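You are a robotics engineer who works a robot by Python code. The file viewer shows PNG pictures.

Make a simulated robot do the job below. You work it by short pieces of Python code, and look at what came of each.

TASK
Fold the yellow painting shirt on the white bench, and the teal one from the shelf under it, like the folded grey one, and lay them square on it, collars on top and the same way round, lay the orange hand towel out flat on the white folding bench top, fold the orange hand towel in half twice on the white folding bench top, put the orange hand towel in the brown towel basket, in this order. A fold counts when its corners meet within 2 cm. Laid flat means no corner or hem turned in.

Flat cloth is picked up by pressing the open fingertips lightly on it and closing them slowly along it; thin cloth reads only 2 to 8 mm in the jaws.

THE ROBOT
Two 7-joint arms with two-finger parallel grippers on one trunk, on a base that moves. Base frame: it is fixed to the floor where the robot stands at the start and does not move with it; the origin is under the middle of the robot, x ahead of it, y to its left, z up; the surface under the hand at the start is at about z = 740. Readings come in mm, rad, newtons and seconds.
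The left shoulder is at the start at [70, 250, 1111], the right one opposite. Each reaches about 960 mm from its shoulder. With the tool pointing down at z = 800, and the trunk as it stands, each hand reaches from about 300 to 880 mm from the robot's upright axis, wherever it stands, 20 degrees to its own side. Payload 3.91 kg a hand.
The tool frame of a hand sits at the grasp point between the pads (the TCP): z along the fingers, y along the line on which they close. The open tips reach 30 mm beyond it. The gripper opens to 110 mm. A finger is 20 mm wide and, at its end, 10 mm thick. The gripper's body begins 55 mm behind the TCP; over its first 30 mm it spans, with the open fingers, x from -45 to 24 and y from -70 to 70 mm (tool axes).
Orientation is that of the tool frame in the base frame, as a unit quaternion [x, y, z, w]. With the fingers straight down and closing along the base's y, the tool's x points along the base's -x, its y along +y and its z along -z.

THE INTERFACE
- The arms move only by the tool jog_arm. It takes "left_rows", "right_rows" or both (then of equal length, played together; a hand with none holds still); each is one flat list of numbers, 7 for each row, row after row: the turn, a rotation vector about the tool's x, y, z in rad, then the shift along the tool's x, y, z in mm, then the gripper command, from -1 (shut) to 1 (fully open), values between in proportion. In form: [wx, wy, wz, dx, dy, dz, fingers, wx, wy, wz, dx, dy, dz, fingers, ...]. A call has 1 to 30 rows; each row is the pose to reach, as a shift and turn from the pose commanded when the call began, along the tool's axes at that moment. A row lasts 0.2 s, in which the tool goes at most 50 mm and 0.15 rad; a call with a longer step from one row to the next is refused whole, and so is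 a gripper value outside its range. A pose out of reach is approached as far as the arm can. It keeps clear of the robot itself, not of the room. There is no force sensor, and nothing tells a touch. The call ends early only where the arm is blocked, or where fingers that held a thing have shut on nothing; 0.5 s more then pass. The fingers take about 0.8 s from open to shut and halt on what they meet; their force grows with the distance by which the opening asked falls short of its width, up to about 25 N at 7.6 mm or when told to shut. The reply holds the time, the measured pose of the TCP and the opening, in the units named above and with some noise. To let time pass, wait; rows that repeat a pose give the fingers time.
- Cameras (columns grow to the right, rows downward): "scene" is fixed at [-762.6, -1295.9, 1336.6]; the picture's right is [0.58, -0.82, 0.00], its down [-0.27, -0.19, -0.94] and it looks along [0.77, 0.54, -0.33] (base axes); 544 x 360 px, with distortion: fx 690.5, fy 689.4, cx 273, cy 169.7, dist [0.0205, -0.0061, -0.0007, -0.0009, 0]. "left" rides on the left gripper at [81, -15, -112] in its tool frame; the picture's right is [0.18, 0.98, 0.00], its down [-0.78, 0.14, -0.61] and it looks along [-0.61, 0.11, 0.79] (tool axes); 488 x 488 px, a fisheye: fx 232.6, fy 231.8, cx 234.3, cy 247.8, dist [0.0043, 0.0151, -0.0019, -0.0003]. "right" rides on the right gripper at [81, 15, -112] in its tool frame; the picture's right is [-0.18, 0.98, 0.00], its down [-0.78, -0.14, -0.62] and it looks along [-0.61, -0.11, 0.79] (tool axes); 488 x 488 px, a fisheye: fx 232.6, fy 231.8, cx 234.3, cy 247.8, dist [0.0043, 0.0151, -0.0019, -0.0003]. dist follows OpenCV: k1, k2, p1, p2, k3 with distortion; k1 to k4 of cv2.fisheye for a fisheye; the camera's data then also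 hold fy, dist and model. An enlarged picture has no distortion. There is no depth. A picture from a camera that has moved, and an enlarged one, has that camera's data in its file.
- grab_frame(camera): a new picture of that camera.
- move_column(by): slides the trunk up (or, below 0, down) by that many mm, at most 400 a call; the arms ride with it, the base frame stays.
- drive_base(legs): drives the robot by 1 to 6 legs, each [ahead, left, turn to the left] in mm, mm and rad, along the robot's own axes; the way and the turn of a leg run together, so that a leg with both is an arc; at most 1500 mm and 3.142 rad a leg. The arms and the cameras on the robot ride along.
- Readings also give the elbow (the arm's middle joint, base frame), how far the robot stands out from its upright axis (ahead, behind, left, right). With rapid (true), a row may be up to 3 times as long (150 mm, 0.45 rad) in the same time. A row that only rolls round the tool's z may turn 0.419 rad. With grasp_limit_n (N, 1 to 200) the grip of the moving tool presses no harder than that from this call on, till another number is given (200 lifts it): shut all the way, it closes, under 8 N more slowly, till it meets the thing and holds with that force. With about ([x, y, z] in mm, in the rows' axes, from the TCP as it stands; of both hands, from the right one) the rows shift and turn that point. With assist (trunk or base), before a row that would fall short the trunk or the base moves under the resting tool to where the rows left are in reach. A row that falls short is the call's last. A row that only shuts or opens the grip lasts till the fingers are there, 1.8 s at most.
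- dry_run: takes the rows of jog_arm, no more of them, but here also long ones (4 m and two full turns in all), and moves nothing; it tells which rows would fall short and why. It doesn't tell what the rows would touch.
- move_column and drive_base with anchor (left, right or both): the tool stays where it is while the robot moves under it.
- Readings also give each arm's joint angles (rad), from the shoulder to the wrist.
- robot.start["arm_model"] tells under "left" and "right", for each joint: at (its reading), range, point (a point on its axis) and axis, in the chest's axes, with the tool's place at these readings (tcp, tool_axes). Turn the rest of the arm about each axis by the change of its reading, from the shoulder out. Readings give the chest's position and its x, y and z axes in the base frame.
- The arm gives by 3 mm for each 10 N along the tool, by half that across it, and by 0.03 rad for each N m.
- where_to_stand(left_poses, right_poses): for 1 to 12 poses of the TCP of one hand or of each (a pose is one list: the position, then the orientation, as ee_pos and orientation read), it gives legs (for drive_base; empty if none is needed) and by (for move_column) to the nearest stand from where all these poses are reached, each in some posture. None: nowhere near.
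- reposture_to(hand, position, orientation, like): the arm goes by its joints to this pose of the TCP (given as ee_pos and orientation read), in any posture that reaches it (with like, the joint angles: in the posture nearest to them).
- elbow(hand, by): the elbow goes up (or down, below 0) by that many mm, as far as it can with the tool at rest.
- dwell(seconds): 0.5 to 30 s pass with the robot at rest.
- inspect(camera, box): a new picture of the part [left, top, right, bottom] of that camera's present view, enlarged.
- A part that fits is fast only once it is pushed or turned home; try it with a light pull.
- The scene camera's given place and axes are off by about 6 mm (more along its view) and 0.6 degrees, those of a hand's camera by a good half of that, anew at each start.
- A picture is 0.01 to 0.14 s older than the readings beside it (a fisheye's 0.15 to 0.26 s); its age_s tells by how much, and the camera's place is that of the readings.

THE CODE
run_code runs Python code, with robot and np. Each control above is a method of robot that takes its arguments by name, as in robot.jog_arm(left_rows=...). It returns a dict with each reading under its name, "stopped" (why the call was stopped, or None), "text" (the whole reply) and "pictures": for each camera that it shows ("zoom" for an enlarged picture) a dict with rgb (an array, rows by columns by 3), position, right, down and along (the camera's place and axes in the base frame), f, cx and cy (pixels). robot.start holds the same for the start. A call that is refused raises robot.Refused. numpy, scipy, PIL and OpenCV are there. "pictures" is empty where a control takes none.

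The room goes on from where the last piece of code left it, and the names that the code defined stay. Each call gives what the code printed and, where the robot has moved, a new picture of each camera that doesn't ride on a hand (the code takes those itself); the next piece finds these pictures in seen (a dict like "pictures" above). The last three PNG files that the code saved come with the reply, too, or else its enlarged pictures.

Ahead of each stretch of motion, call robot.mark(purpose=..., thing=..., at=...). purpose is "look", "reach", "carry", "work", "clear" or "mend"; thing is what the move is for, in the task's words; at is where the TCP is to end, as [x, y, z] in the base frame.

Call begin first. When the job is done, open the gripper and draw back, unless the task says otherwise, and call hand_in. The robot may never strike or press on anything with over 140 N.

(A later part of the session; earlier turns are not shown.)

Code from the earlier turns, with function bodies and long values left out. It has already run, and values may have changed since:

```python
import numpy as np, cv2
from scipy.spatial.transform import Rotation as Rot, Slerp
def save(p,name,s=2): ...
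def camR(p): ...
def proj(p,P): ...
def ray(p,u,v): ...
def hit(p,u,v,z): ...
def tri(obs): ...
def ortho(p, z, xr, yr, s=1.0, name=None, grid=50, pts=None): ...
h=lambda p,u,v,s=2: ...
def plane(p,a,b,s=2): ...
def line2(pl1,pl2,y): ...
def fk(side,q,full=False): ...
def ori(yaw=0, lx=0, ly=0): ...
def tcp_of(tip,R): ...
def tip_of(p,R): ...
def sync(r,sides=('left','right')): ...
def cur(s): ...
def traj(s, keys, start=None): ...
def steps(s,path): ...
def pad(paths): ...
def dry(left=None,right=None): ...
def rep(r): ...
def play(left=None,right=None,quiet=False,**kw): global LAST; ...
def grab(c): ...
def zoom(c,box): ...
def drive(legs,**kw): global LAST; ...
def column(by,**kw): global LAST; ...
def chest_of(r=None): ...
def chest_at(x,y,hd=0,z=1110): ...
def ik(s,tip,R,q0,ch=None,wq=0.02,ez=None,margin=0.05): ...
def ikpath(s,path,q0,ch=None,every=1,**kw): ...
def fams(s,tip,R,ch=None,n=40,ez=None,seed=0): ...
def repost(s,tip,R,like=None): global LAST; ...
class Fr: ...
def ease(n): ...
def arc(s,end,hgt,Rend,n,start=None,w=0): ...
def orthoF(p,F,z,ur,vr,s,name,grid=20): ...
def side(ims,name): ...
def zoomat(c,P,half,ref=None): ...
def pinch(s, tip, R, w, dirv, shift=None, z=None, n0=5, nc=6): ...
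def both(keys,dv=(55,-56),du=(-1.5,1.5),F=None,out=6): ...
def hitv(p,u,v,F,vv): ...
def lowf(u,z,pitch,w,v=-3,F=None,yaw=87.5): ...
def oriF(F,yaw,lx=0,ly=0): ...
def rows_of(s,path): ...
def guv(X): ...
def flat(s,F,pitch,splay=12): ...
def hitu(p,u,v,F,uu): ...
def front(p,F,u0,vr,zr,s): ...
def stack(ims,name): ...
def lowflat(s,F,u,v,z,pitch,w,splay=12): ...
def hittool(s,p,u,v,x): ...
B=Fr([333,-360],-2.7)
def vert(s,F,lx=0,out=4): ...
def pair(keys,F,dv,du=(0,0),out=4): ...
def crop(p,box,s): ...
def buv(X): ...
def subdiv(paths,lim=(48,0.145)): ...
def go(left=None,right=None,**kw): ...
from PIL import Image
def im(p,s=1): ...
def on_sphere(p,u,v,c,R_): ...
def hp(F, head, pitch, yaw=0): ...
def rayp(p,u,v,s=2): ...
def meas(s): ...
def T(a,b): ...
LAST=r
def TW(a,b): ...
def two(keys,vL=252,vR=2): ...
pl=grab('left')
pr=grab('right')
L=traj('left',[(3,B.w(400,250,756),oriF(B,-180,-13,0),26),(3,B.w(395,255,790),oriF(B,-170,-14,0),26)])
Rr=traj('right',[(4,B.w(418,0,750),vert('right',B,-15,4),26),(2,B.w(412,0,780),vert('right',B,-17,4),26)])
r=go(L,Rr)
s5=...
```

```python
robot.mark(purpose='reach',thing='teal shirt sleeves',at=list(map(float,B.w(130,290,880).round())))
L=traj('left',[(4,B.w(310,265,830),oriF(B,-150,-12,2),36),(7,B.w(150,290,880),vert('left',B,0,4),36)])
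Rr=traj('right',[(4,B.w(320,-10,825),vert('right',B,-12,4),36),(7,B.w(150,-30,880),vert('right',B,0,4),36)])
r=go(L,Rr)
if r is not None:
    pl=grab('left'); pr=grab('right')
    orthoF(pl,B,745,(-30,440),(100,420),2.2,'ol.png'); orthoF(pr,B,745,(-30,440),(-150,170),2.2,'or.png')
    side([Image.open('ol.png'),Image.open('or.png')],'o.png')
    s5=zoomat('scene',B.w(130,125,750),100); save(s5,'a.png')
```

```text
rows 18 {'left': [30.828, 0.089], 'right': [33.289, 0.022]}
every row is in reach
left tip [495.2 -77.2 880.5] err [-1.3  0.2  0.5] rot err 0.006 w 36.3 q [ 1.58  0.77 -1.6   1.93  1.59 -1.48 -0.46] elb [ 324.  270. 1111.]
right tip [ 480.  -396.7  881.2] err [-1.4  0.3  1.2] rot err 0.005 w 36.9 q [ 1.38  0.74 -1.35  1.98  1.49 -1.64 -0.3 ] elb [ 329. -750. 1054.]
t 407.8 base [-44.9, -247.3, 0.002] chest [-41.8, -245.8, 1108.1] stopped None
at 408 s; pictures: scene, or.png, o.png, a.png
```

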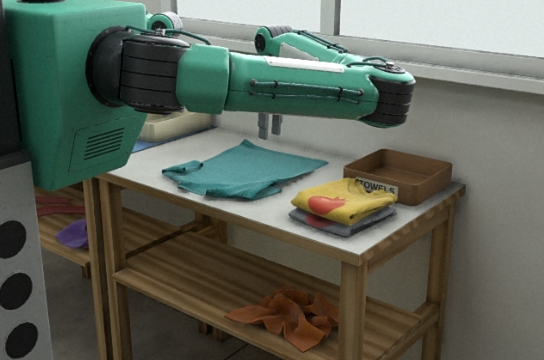

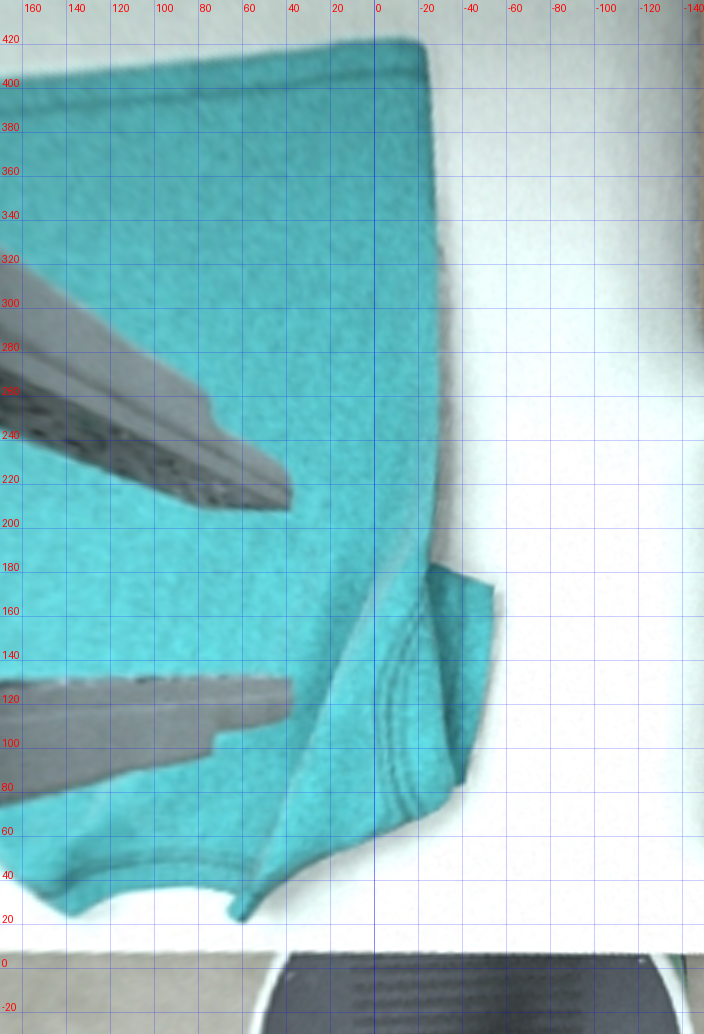

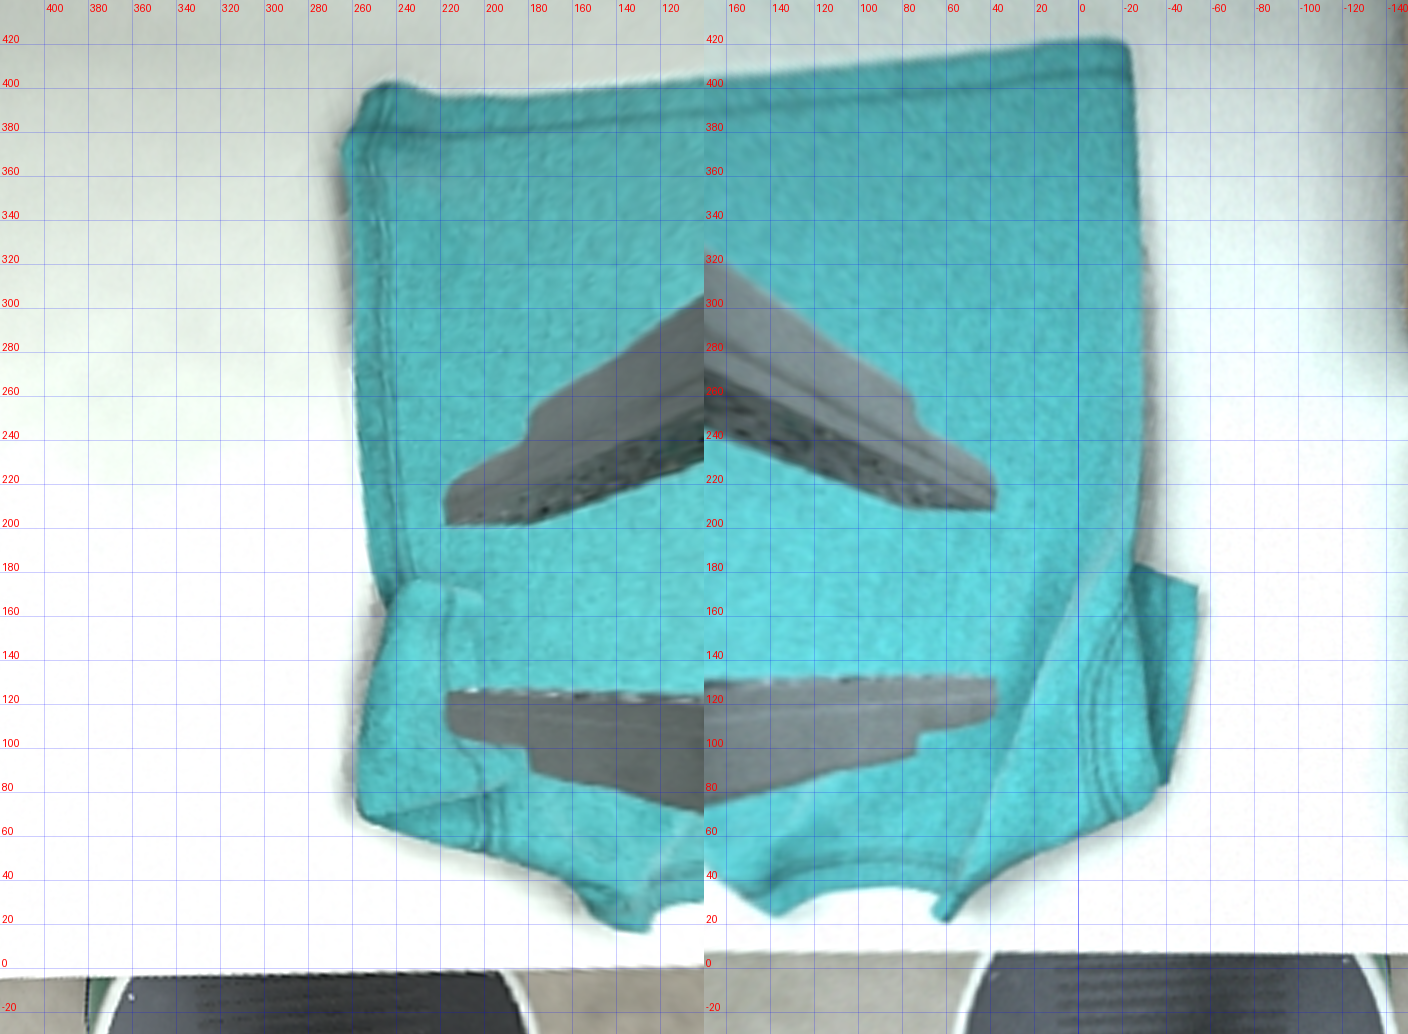

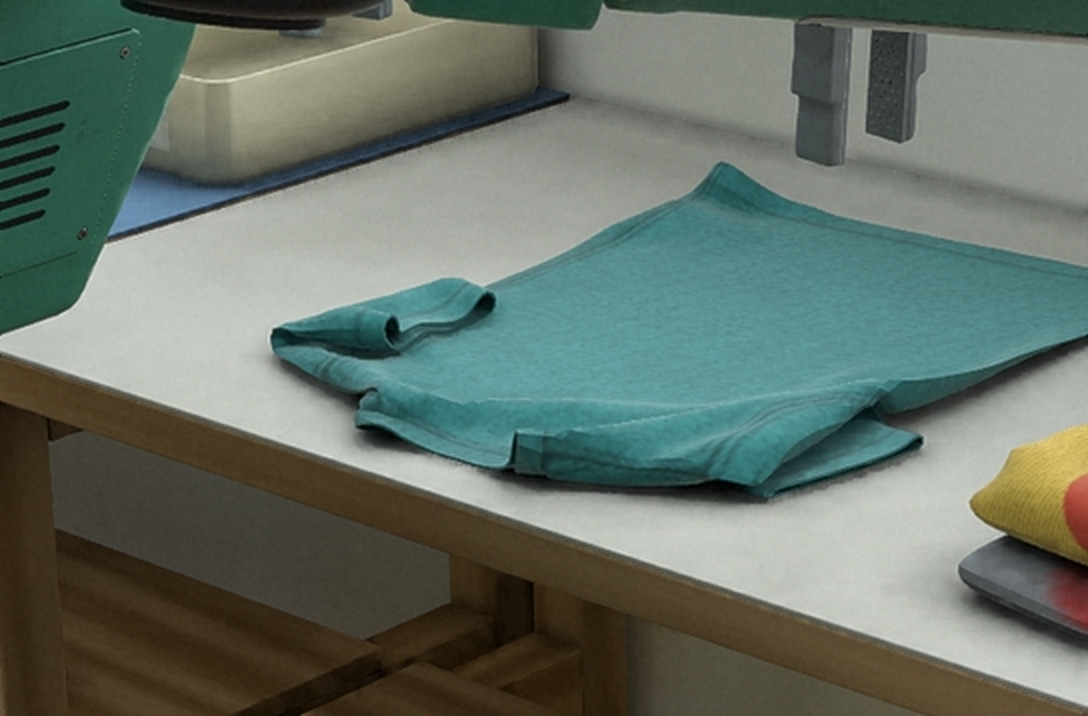

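```python
zl6=zoomat('left',B.w(110,220,755),75); zr6=zoomat('right',B.w(115,-20,750),75); side([im(zl6,1.5),im(zr6,1.5)],'z.png')
sa=zoomat('scene',B.w(115,215,760),32); save(sa,'a.png')
sb=zoomat('scene',B.w(115,-30,750),36); save(sb,'b.png')
```

```text
at 408 s; pictures: z.png, a.png, b.png
```

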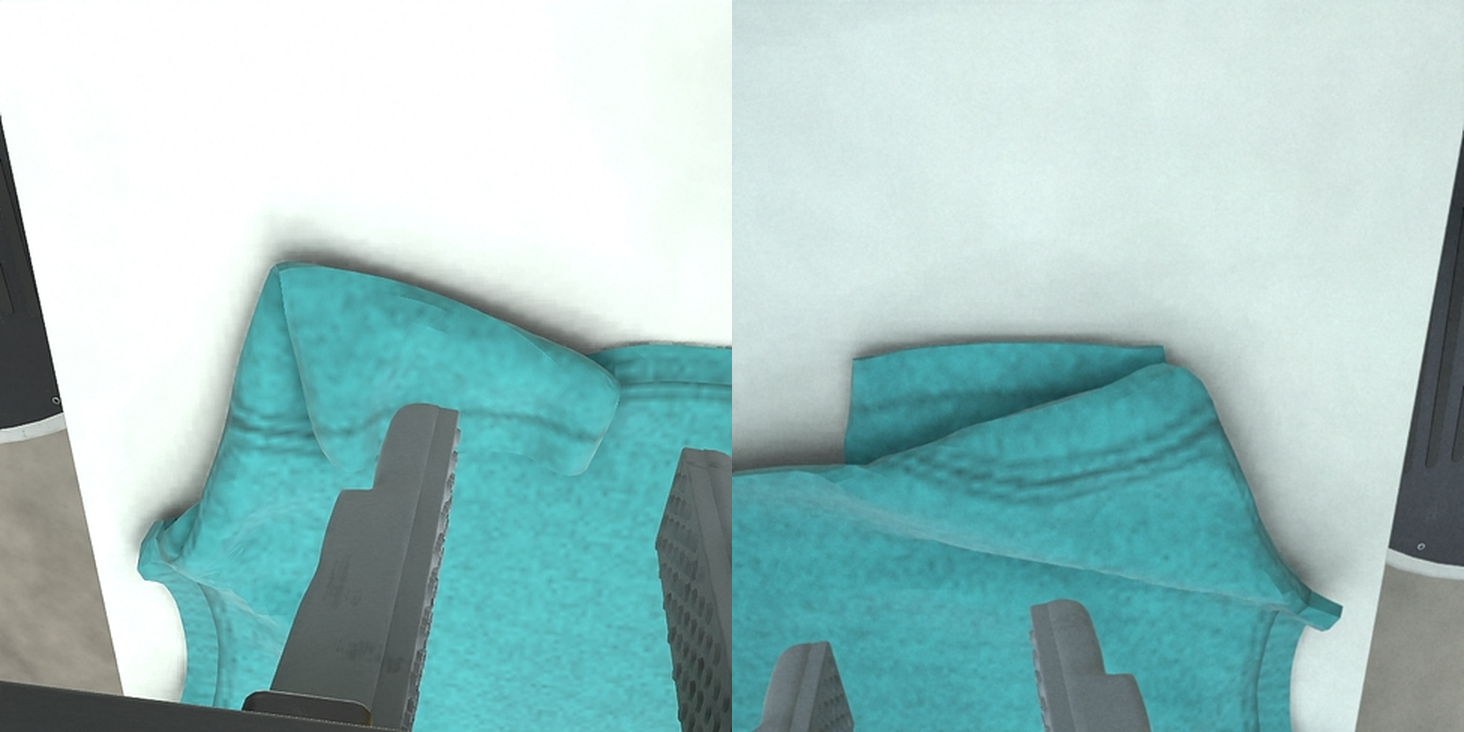

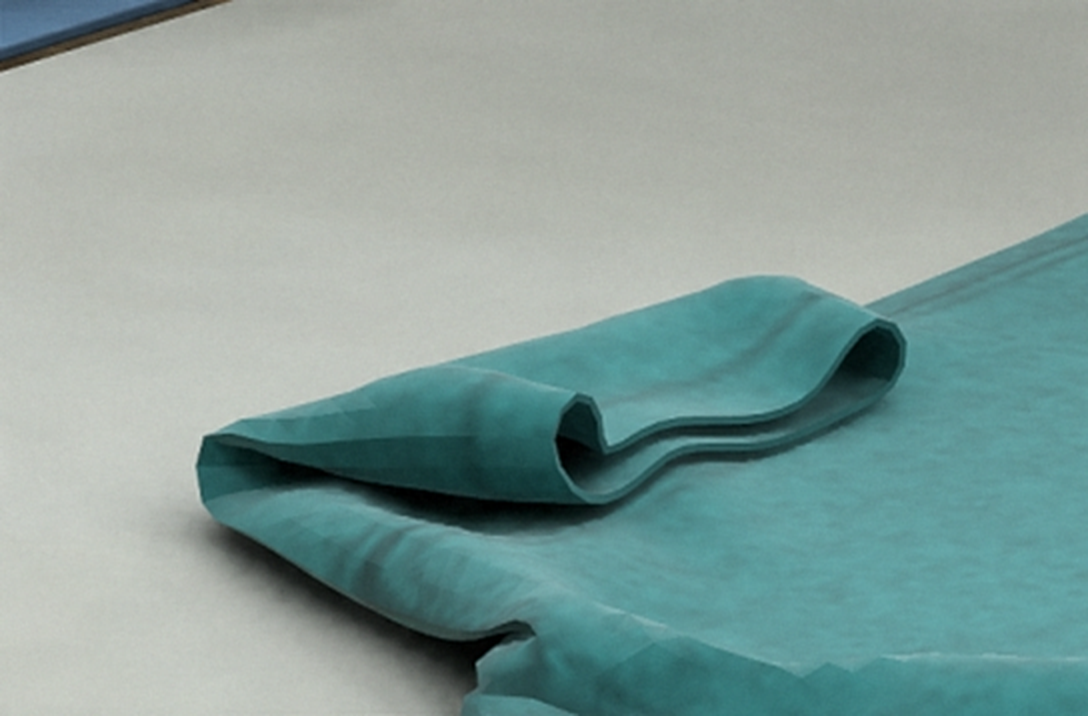

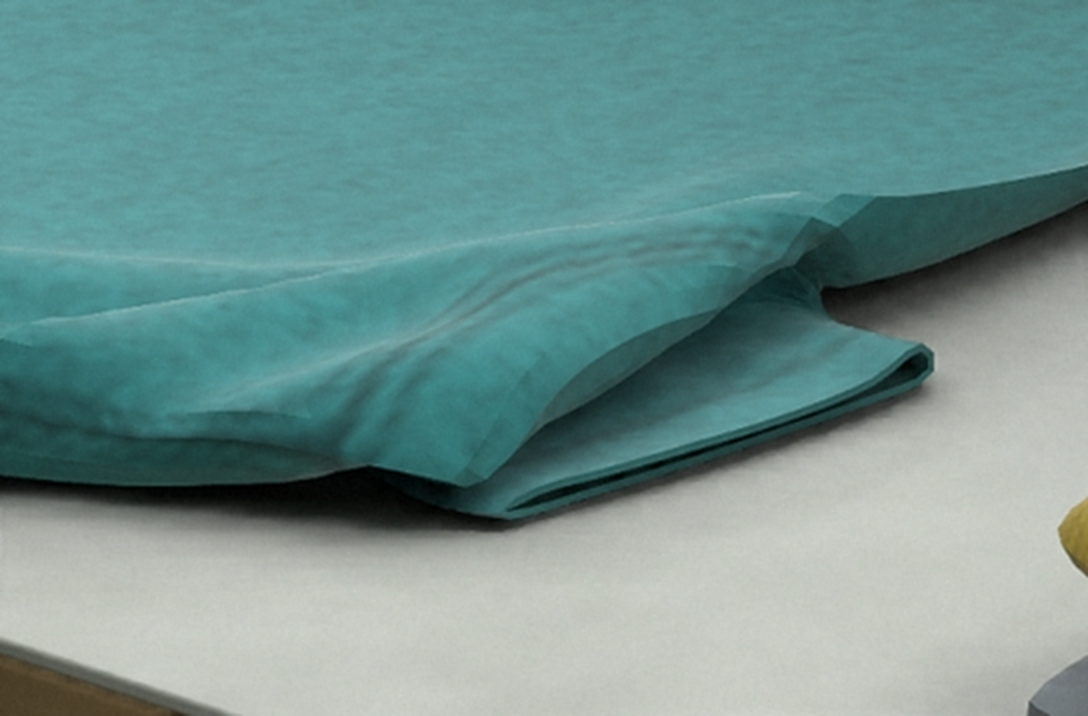

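```python
X,e=tri([h(zl6,345,472,1.5),h(sa,580,400)]); print('loop',buv(X),e)
X,e=tri([h(zl6,575,474,1.5),h(sa,893,325)]); print('lower corner',buv(X),e)
X,e=tri([h(zl6,278,265,1.5),h(sa,203,445)]); print('fold',buv(X),e)
X,e=tri([h(zr6,1163-732,347,1.5),h(sb,510,515)]); print('Rtop',buv(X),e)
X,e=tri([h(zr6,853-732,358,1.5),h(sb,930,355)]); print('Rlow',buv(X),e)
X,e=tri([h(zr6,1165-732,365,1.5),h(sb,478,485)]); print('Rapex',buv(X),e)
robot.mark(purpose='work',thing='teal shirt sleeves',at=list(map(float,B.w(100,325,780).round())))
RL=vert('left',B,0,-20)
L=traj('left',[(6,B.w(86,205,790),RL,32)])
Rr=traj('right',[(6,B.w(108,-44,765),vert('right',B,0,4),0)])
r=go(L,Rr)
if r is not None:
    zl7=zoomat('left',B.w(90,205,765),90); zr7=zoomat('right',B.w(110,-40,745),90); side([im(zl7,1.5),im(zr7,1.5)],'z.png')
    orthoF(zl7,B,765,(40,160),(170,290),5,'ol.png',grid=10); orthoF(zr7,B,744,(50,170),(-110,10),5,'or.png',grid=10)
    side([Image.open('ol.png'),Image.open('or.png')],'o.png')
    s5=zoomat('scene',B.w(110,90,760),90); save(s5,'a.png')
```

```text
loop [ 97. 194. 762.] [4.7, 4.7]
lower corner [171. 200. 751.] [4.2, 4.2]
fold [ 75. 253. 749.] [5.7, 5.7]
Rtop [ 84. -42. 739.] [4.2, 4.2]
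Rlow [176. -55. 739.] [3.0, 3.0]
Rapex [ 84. -37. 742.] [3.3, 3.3]
rows 6 {'left': [35.073, 0.07], 'right': [29.666, 0.0]}
every row is in reach
left tip [ 427.7 -159.1  789.7] err [-0.8  0.2 -0.3] rot err 0.006 w 33.3 q [ 1.52  0.35 -1.82  1.92  1.42 -1.69 -0.03] elb [ 404.  126. 1086.]
right tip [ 437.8 -408.7  765.7] err [-1.   0.3  0.7] rot err 0.004 w 0.0 q [ 1.2   0.8  -1.48  2.05  1.28 -1.47 -0.27] elb [ 299. -768. 1006.]
t 409.6 base [-44.9, -247.3, 0.002] chest [-41.8, -246.3, 1109.4] stopped None
at 410 s; pictures: scene, or.png, o.png, a.png
```

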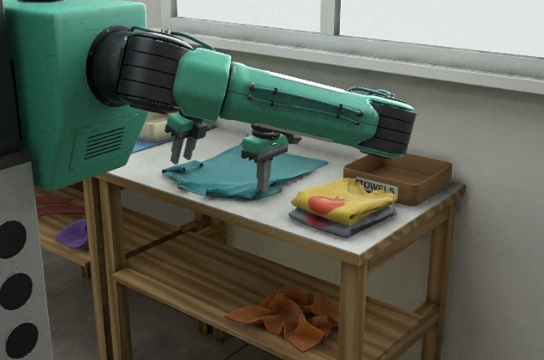

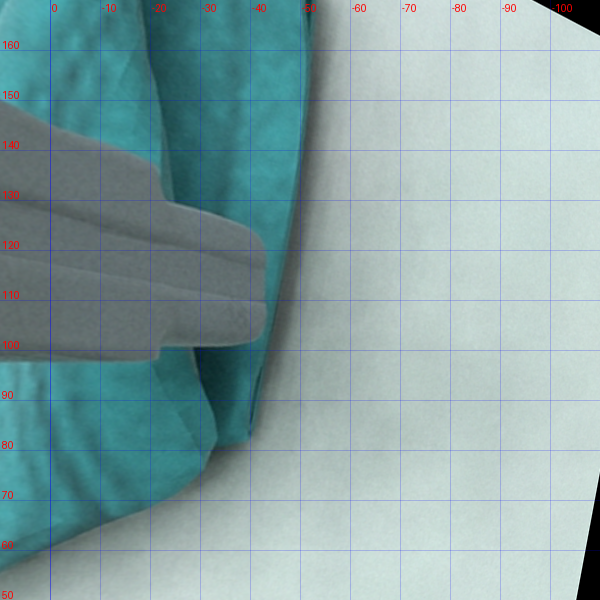

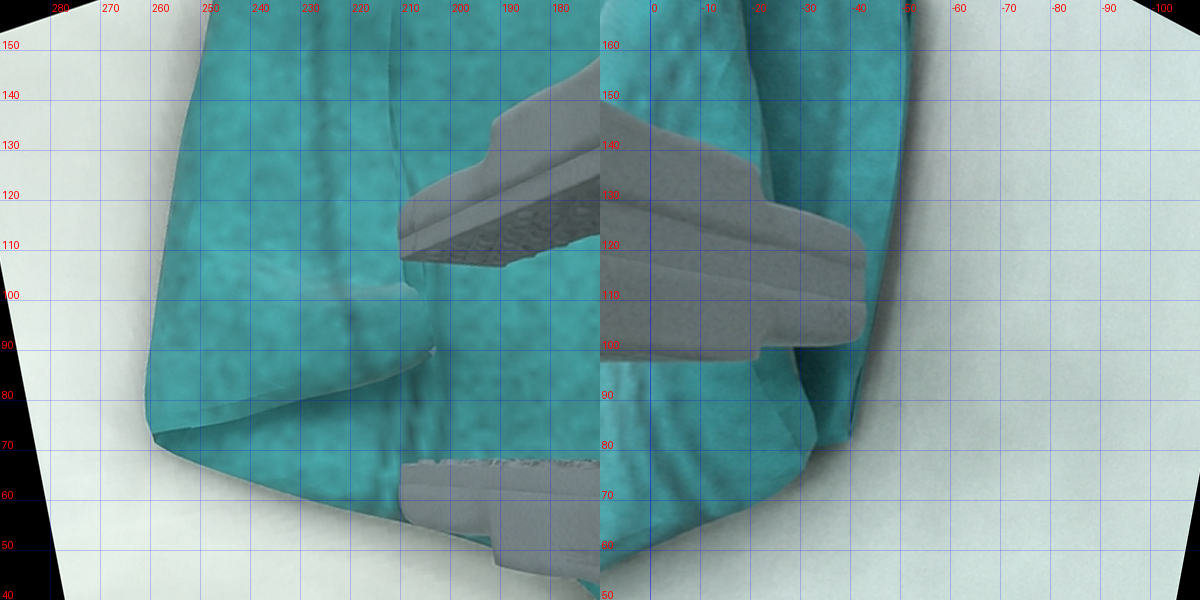

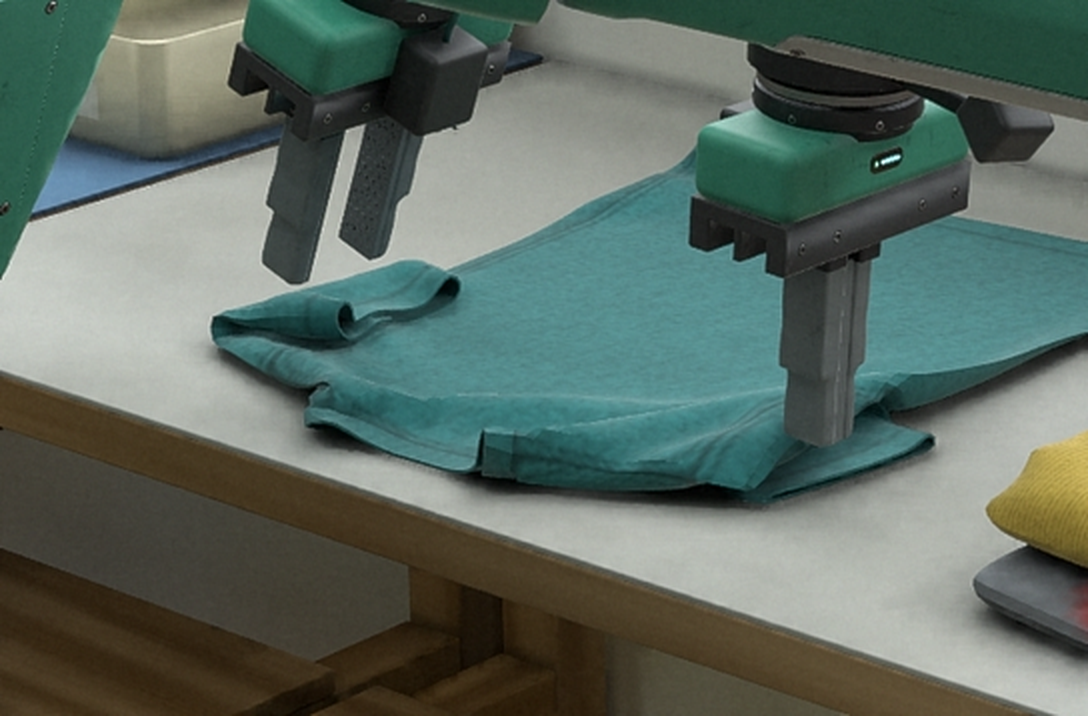

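```python
Rrp=vert('right',B,0,-4)
L=traj('left',[(3,B.w(95,217,758),RL,32),(3,B.w(94,217,758),None,0),(1,None,None,0)])
Rr=traj('right',[(3,B.w(112,-51,749),Rrp,0),(2,B.w(113,-41,748.5),None,0),(2,B.w(113,-41,743.3),None,0)])
r=go(L,Rr)
if r is not None:
    zl7=zoomat('left',B.w(90,215,760),80); zr7=zoomat('right',B.w(110,-40,745),80); side([im(zl7,1.5),im(zr7,1.5)],'z.png')
    s5=zoomat('scene',B.w(110,90,760),90); save(s5,'a.png')
```

```text
rows 7 {'left': [17.014, 0.0], 'right': [8.045, 0.047]}
every row is in reach
left tip [ 435.8 -147.3  758.4] err [-1.3  0.4  0.4] rot err 0.005 w 3.0 q [ 1.48  0.37 -1.85  1.88  1.36 -1.65 -0.07] elb [ 401.  132. 1070.]
right tip [ 443.  -406.4  745.5] err [-1.  -0.2  2.2] rot err 0.003 w 0.0 q [ 1.21  0.71 -1.53  2.    1.22 -1.57 -0.22] elb [ 322. -740.  999.]
t 411.4 base [-44.9, -247.3, 0.002] chest [-42.0, -246.1, 1109.4] stopped None
at 411 s; pictures: scene, z.png, a.png
```

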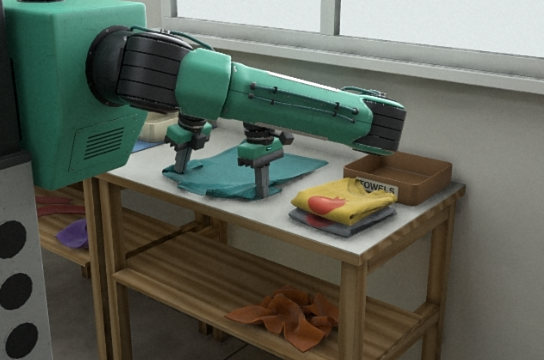

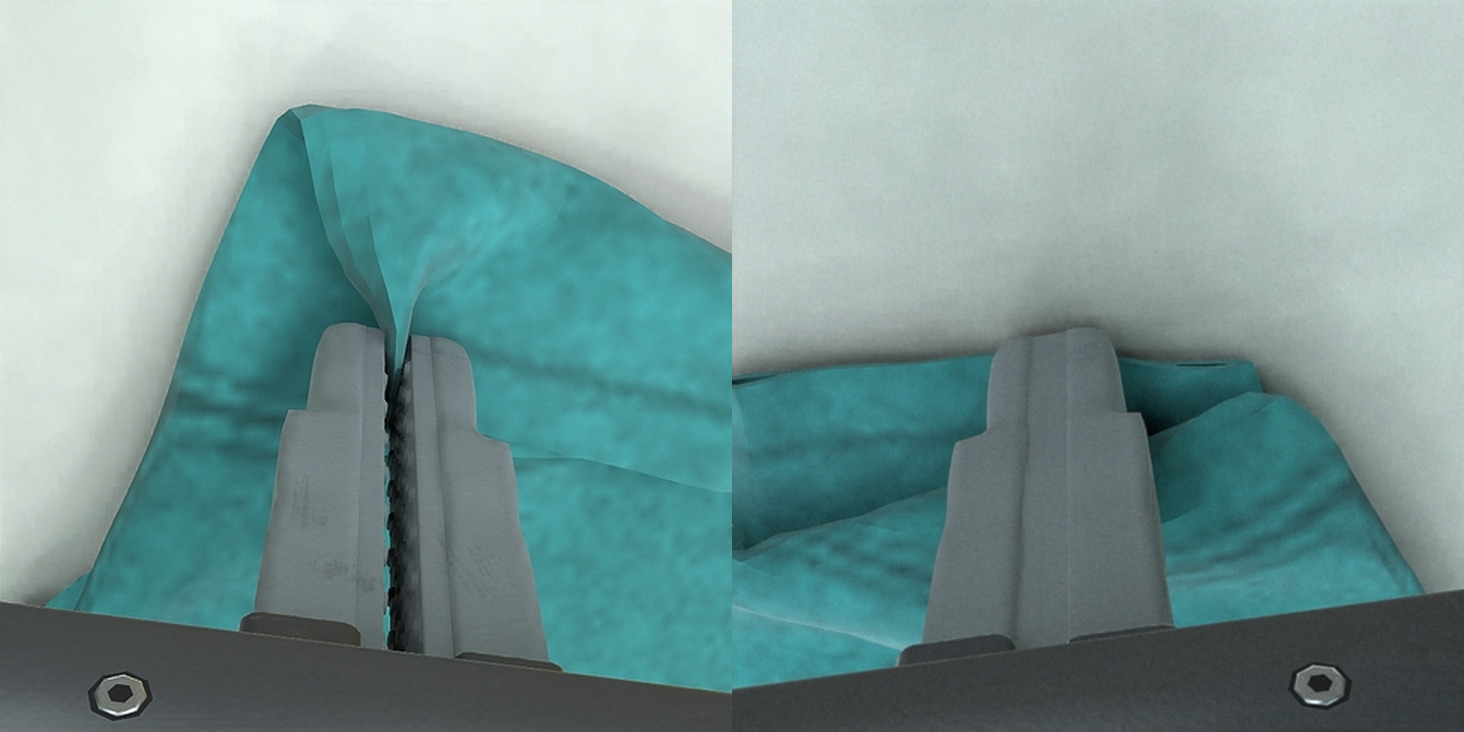

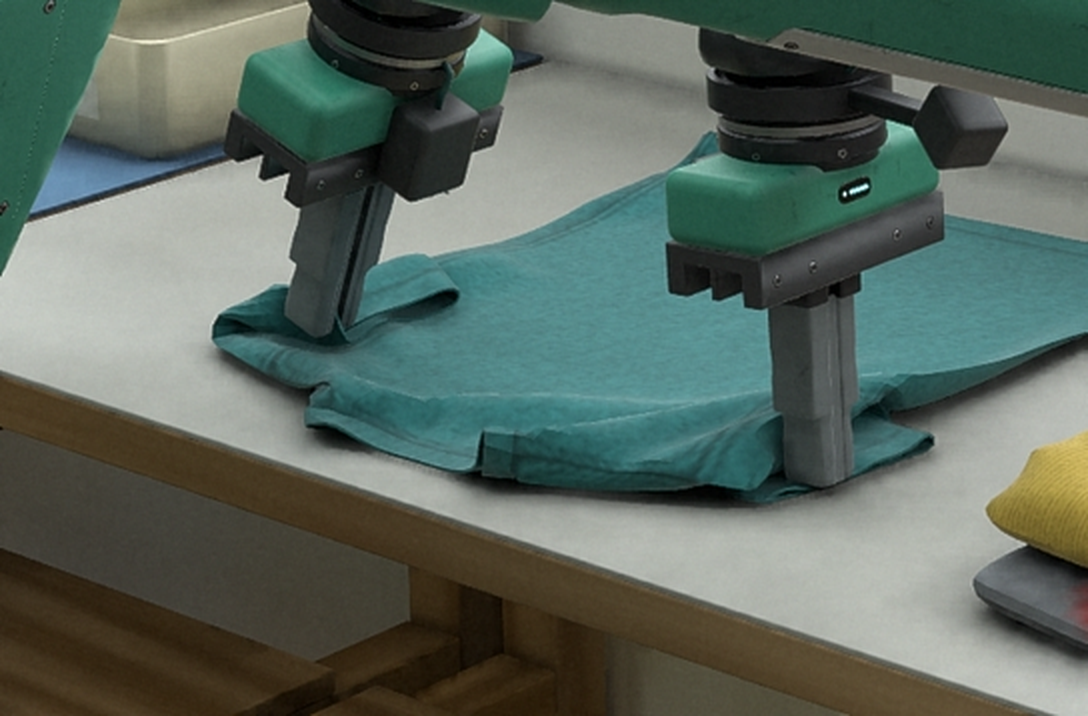

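```python
L=arc('left',B.w(102,328,756),40,vert('left',B,0,25),11)
Rr=traj('right',[(11,B.w(132,-108,744),Rot.from_euler('z',22,degrees=True)*Rrp,0)])
r=go(L,Rr)
if r is not None:
    pl=grab('left'); pr=grab('right'); side([im(pl,1.5),im(pr,1.5)],'lr.png')
    s5=zoomat('scene',B.w(130,100,760),110); save(s5,'a.png')
```

```text
rows 11 {'left': [23.014, 0.092], 'right': [9.465, 0.035]}
every row is in reach
left tip [449.4 -36.  755.7] err [-0.9  1.2 -0.3] rot err 0.005 w 3.0 q [ 1.28  1.05 -1.64  1.98  1.61 -1.   -0.77] elb [ 230.  342. 1046.]
right tip [ 458.4 -473.1  745.9] err [-1.4  1.   1.9] rot err 0.003 w 0.0 q [ 1.24  0.87 -1.56  2.    1.22 -1.49 -0.75] elb [ 284. -787. 1019.]
t 414.0 base [-44.9, -247.3, 0.002] chest [-42.0, -245.3, 1108.7] stopped None
at 414 s; pictures: scene, lr.png, a.png
```

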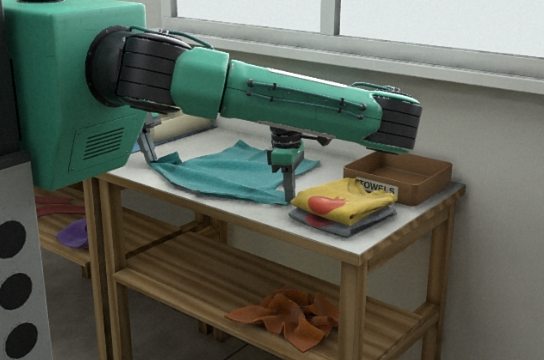

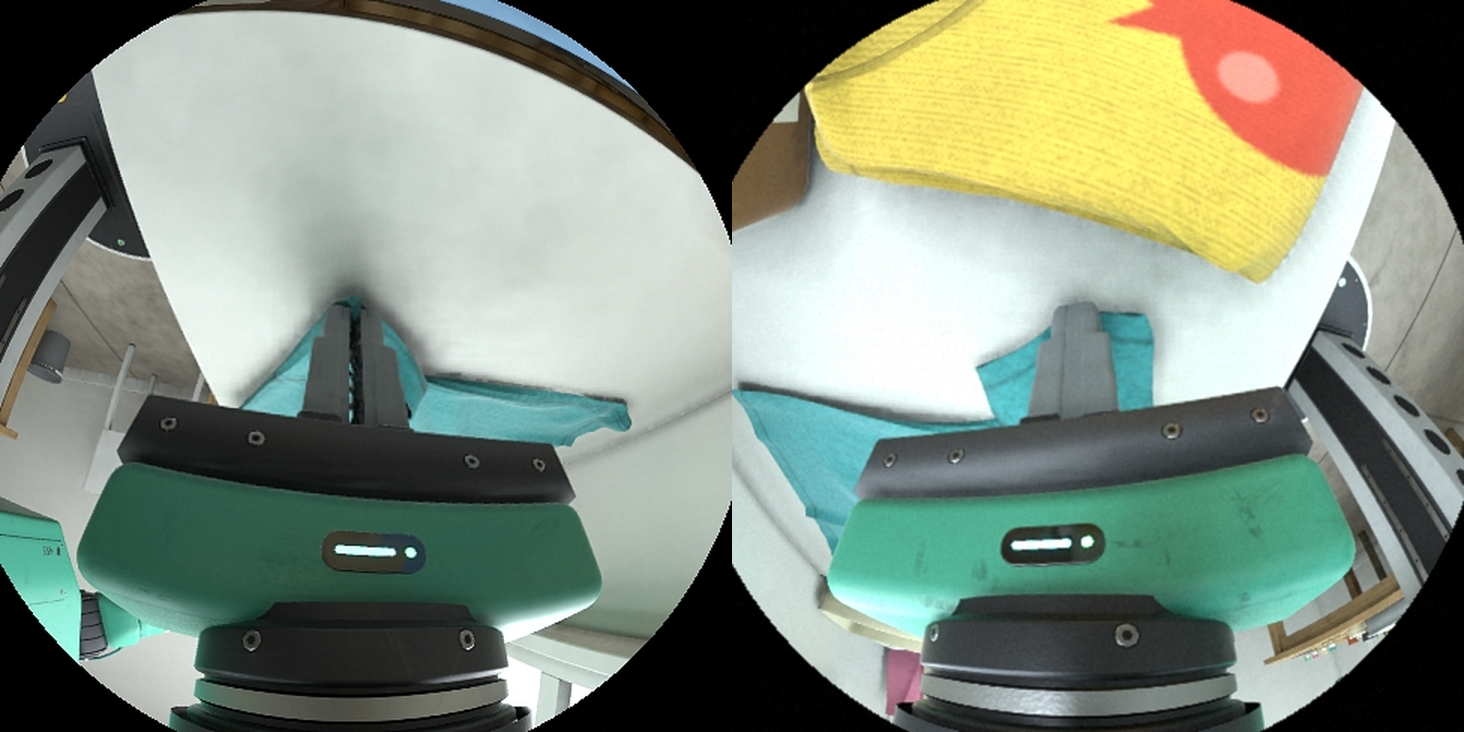

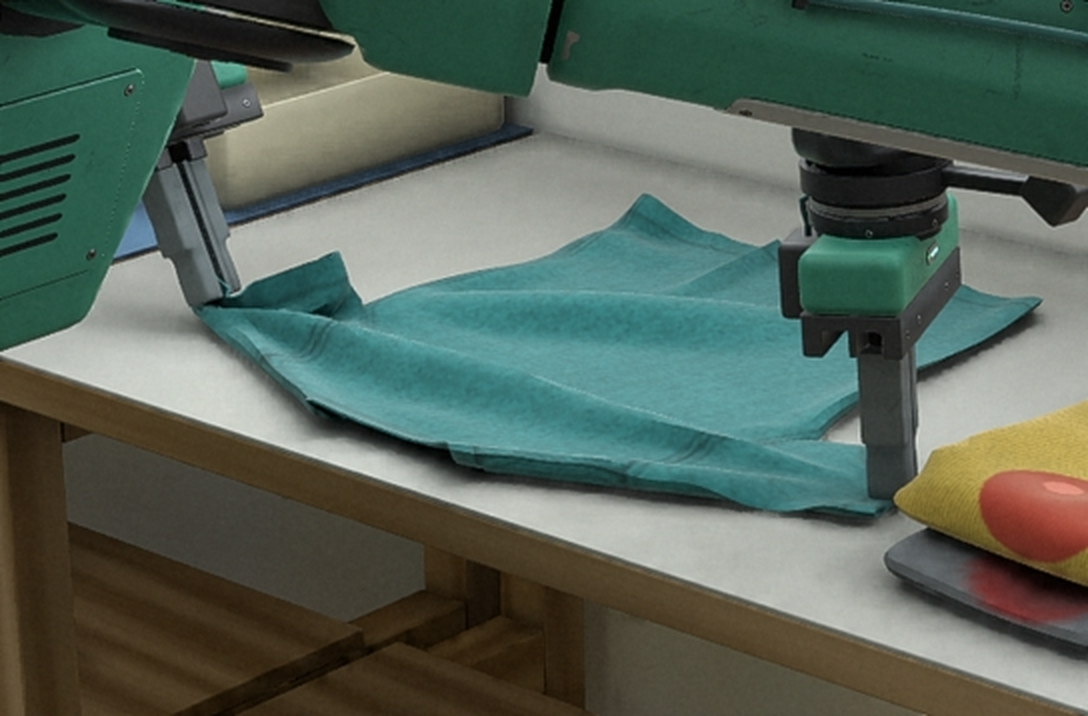

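```python
robot.mark(purpose='clear',thing='teal shirt sleeves',at=list(map(float,B.w(230,290,900).round())))
L=traj('left',[(2,None,None,26),(3,B.w(106,358,753),vert('left',B,0,14),26),(4,B.w(140,340,830),vert('left',B,0,6),40),(5,B.w(230,290,900),vert('left',B,-4,4),44)])
Rr=traj('right',[(2,None,None,0),(3,B.w(130,-100,790),None,0),(4,B.w(125,-40,860),vert('right',B,0,2),40),(5,B.w(120,20,900),vert('right',B,0,4),44)])
r=go(L,Rr)
if r is not None:
    pl=grab('left'); pr=grab('right')
    orthoF(pl,B,745,(-30,440),(100,420),2.2,'ol.png'); orthoF(pr,B,745,(-30,440),(-150,170),2.2,'or.png')
    s5=zoomat('scene',B.w(180,110,750),115); save(s5,'a.png')
    side([Image.open('ol.png'),Image.open('or.png')],'o.png')
```

```text
rows 14 {'left': [32.261, 0.064], 'right': [25.443, 0.099]}
every row is in reach
left tip [575.6 -81.  900.7] err [-0.8  0.2  0.7] rot err 0.004 w 42.9 q [ 1.62  0.68 -1.6   1.7   1.58 -1.47 -0.6 ] elb [ 347.  240. 1124.]
right tip [ 453.3 -344.9  900.7] err [-0.5  0.7  0.7] rot err 0.008 w 42.9 q [ 1.44  0.63 -1.38  2.02  1.53 -1.66 -0.14] elb [ 358. -714. 1068.]
t 417.8 base [-44.9, -247.3, 0.002] chest [-41.4, -245.6, 1108.6] stopped None
at 418 s; pictures: scene, or.png, a.png, o.png
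```

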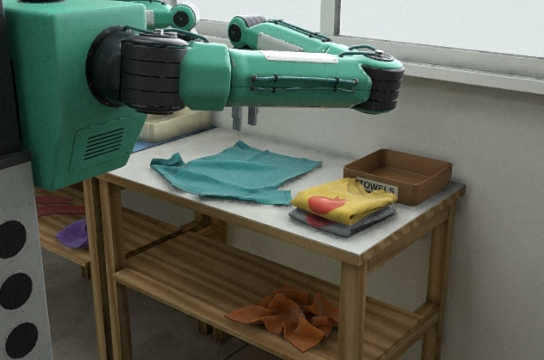

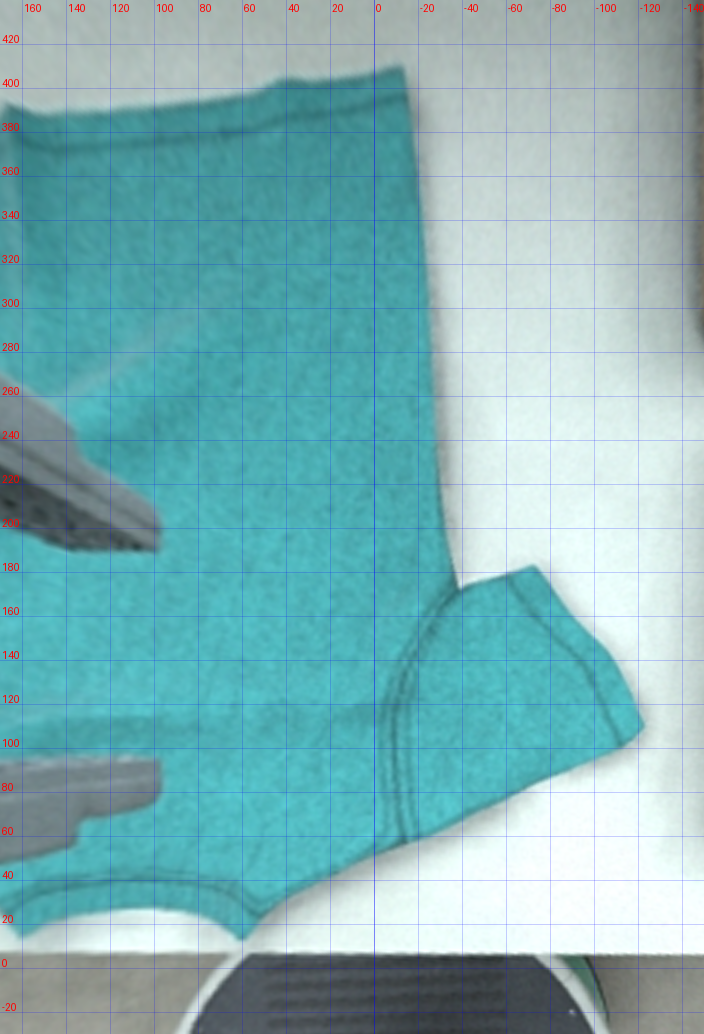

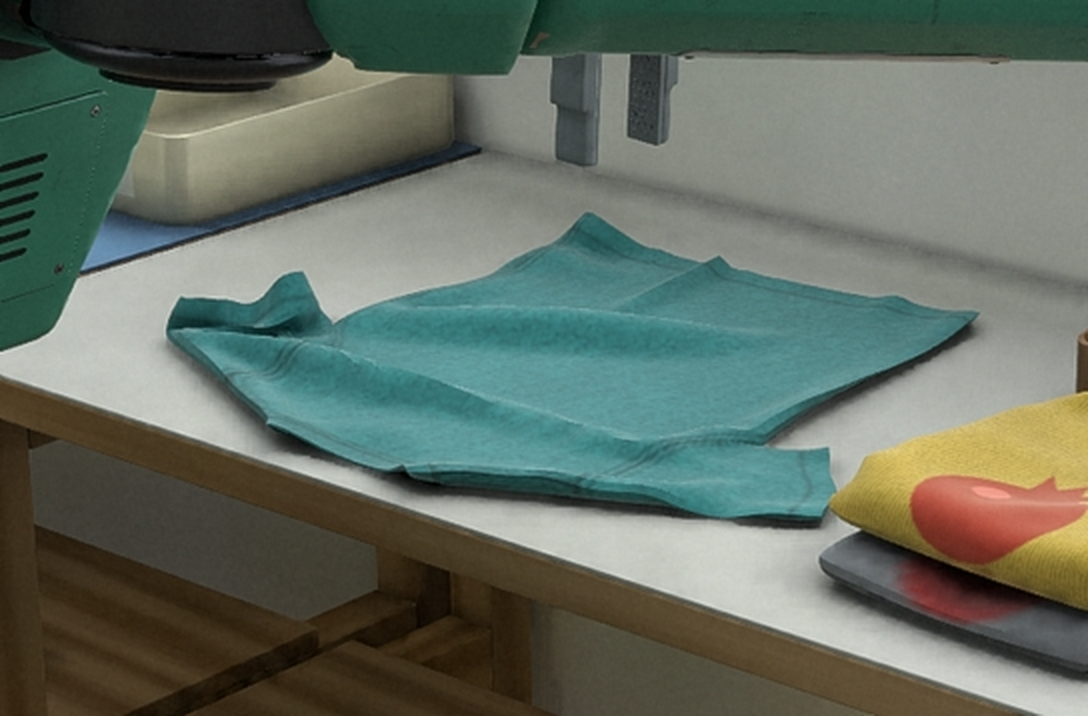

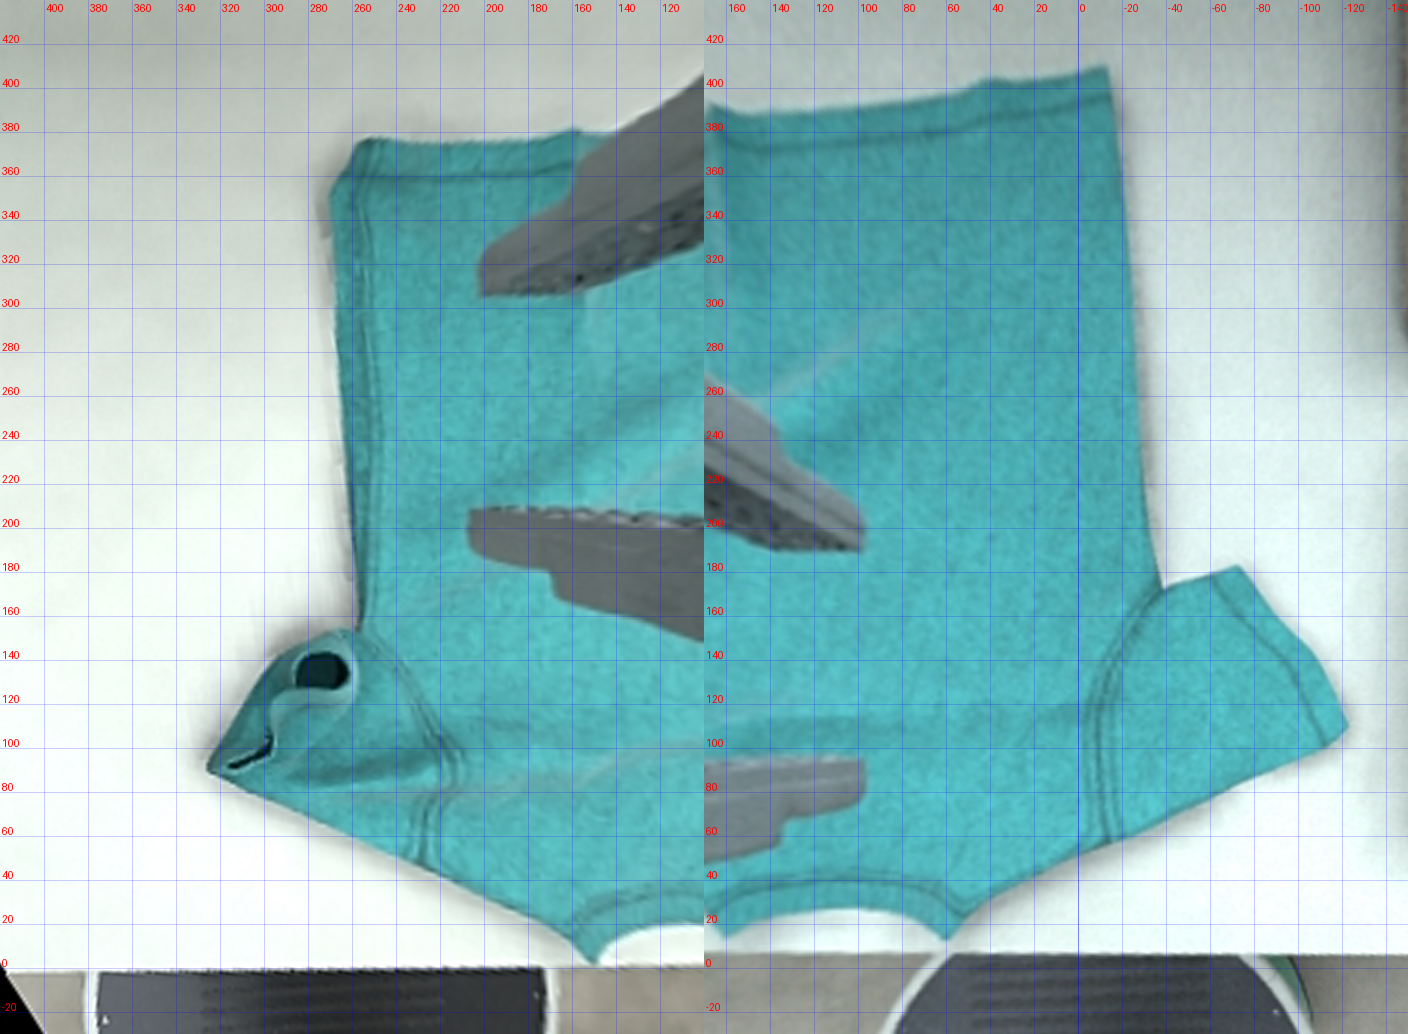

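```python
S=Fr(list(B.w(0,105,0)[:2]),B.deg+3.3)
def suv(X): 
    a=S.uv(X); return np.round([a[0],a[1],X[2]])
print(suv(B.w(362,268,745)),suv(B.w(97,305,760)),suv(B.w(403,-15,745)),suv(B.w(105,-122,745)),suv(B.w(167,-38,745)),suv(B.w(152,257,745)))
robot.mark(purpose='reach',thing='teal shirt left side',at=list(map(float,B.w(362,255,790).round())))
RL=oriF(S,0,-12,0); RR=oriF(S,-15,0,0)
L=traj('left',[(11,B.w(362,256,785),RL,42)])
Rr=traj('right',[(7,B.w(100,230,860),oriF(S,20,0,0),44),(5,B.w(100,305,800),RR,44)])
L=L+[L[-1]]
o=ikpath('left',L,np.array(LAST['left_joint angles']),every=11); o=ikpath('right',Rr,np.array(LAST['right_joint angles']),every=11)
r=go(L,Rr)
if r is not None:
    pl=grab('left'); pr=grab('right')
    zl7=zoomat('left',B.w(362,256,750),90); zr7=zoomat('right',B.w(105,300,760),90); side([im(zl7,1.5),im(zr7,1.5)],'z.png')
    orthoF(zl7,B,747,(300,420),(200,320),5,'ol.png',grid=10); orthoF(zr7,B,762,(50,170),(240,360),5,'or.png',grid=10)
    s5=zoomat('scene',B.w(230,270,760),70); save(s5,'a.png')
    side([Image.open('ol.png'),Image.open('or.png')],'o.png')
    side([im(zl7,1.5),im(zr7,1.5)],'z.png')
```

```text
[371. 142. 745.] [108. 194. 760.] [ 395. -143.  745.] [  92. -233.  745.] [ 158. -152.  745.] [160. 143. 745.]
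0 [579. -82. 897.] [ 1.61  0.67 -1.6   1.69  1.57 -1.45 -0.45] e 0.0 0.000 elb [ 350.  239. 1120.] wr [ 561.  -65. 1116.]
11 [ 707. -121.  785.] [ 1.44  0.37 -1.64  1.2   1.33 -1.28  0.88] e 0.0 0.000 elb [ 400.  135. 1057.] wr [ 661. -122. 1000.]
0 [ 453. -336.  899.] [ 1.43  0.61 -1.38  2.    1.51 -1.66  0.02] e 0.0 0.000 elb [ 363. -706. 1066.] wr [ 452. -350. 1118.]
11 [447. -60. 800.] [ 1.29 -0.11 -1.49  1.42  1.28 -1.63  1.76] e 0.0 0.000 elb [ 406. -428. 1002.] wr [ 447.  -60. 1020.]
rows 23 {'left': [12.018, 0.074], 'right': [20.698, 0.122]}
every row is in reach
left tip [ 706.2 -119.8  785. ] err [-0.4  1.5 -0. ] rot err 0.003 w 42.9 q [ 1.45  0.39 -1.65  1.23  1.33 -1.28  0.89] elb [ 398.  139. 1062.]
right tip [446.7 -58.6 800.2] err [-0.6  1.4  0.2] rot err 0.001 w 42.9 q [ 1.3  -0.12 -1.49  1.42  1.28 -1.63  1.77] elb [ 405. -428. 1005.]
t 422.8 base [-44.9, -247.3, 0.002] chest [-40.8, -244.6, 1109.1] stopped None
at 423 s; pictures: scene, a.png, o.png, z.png
```

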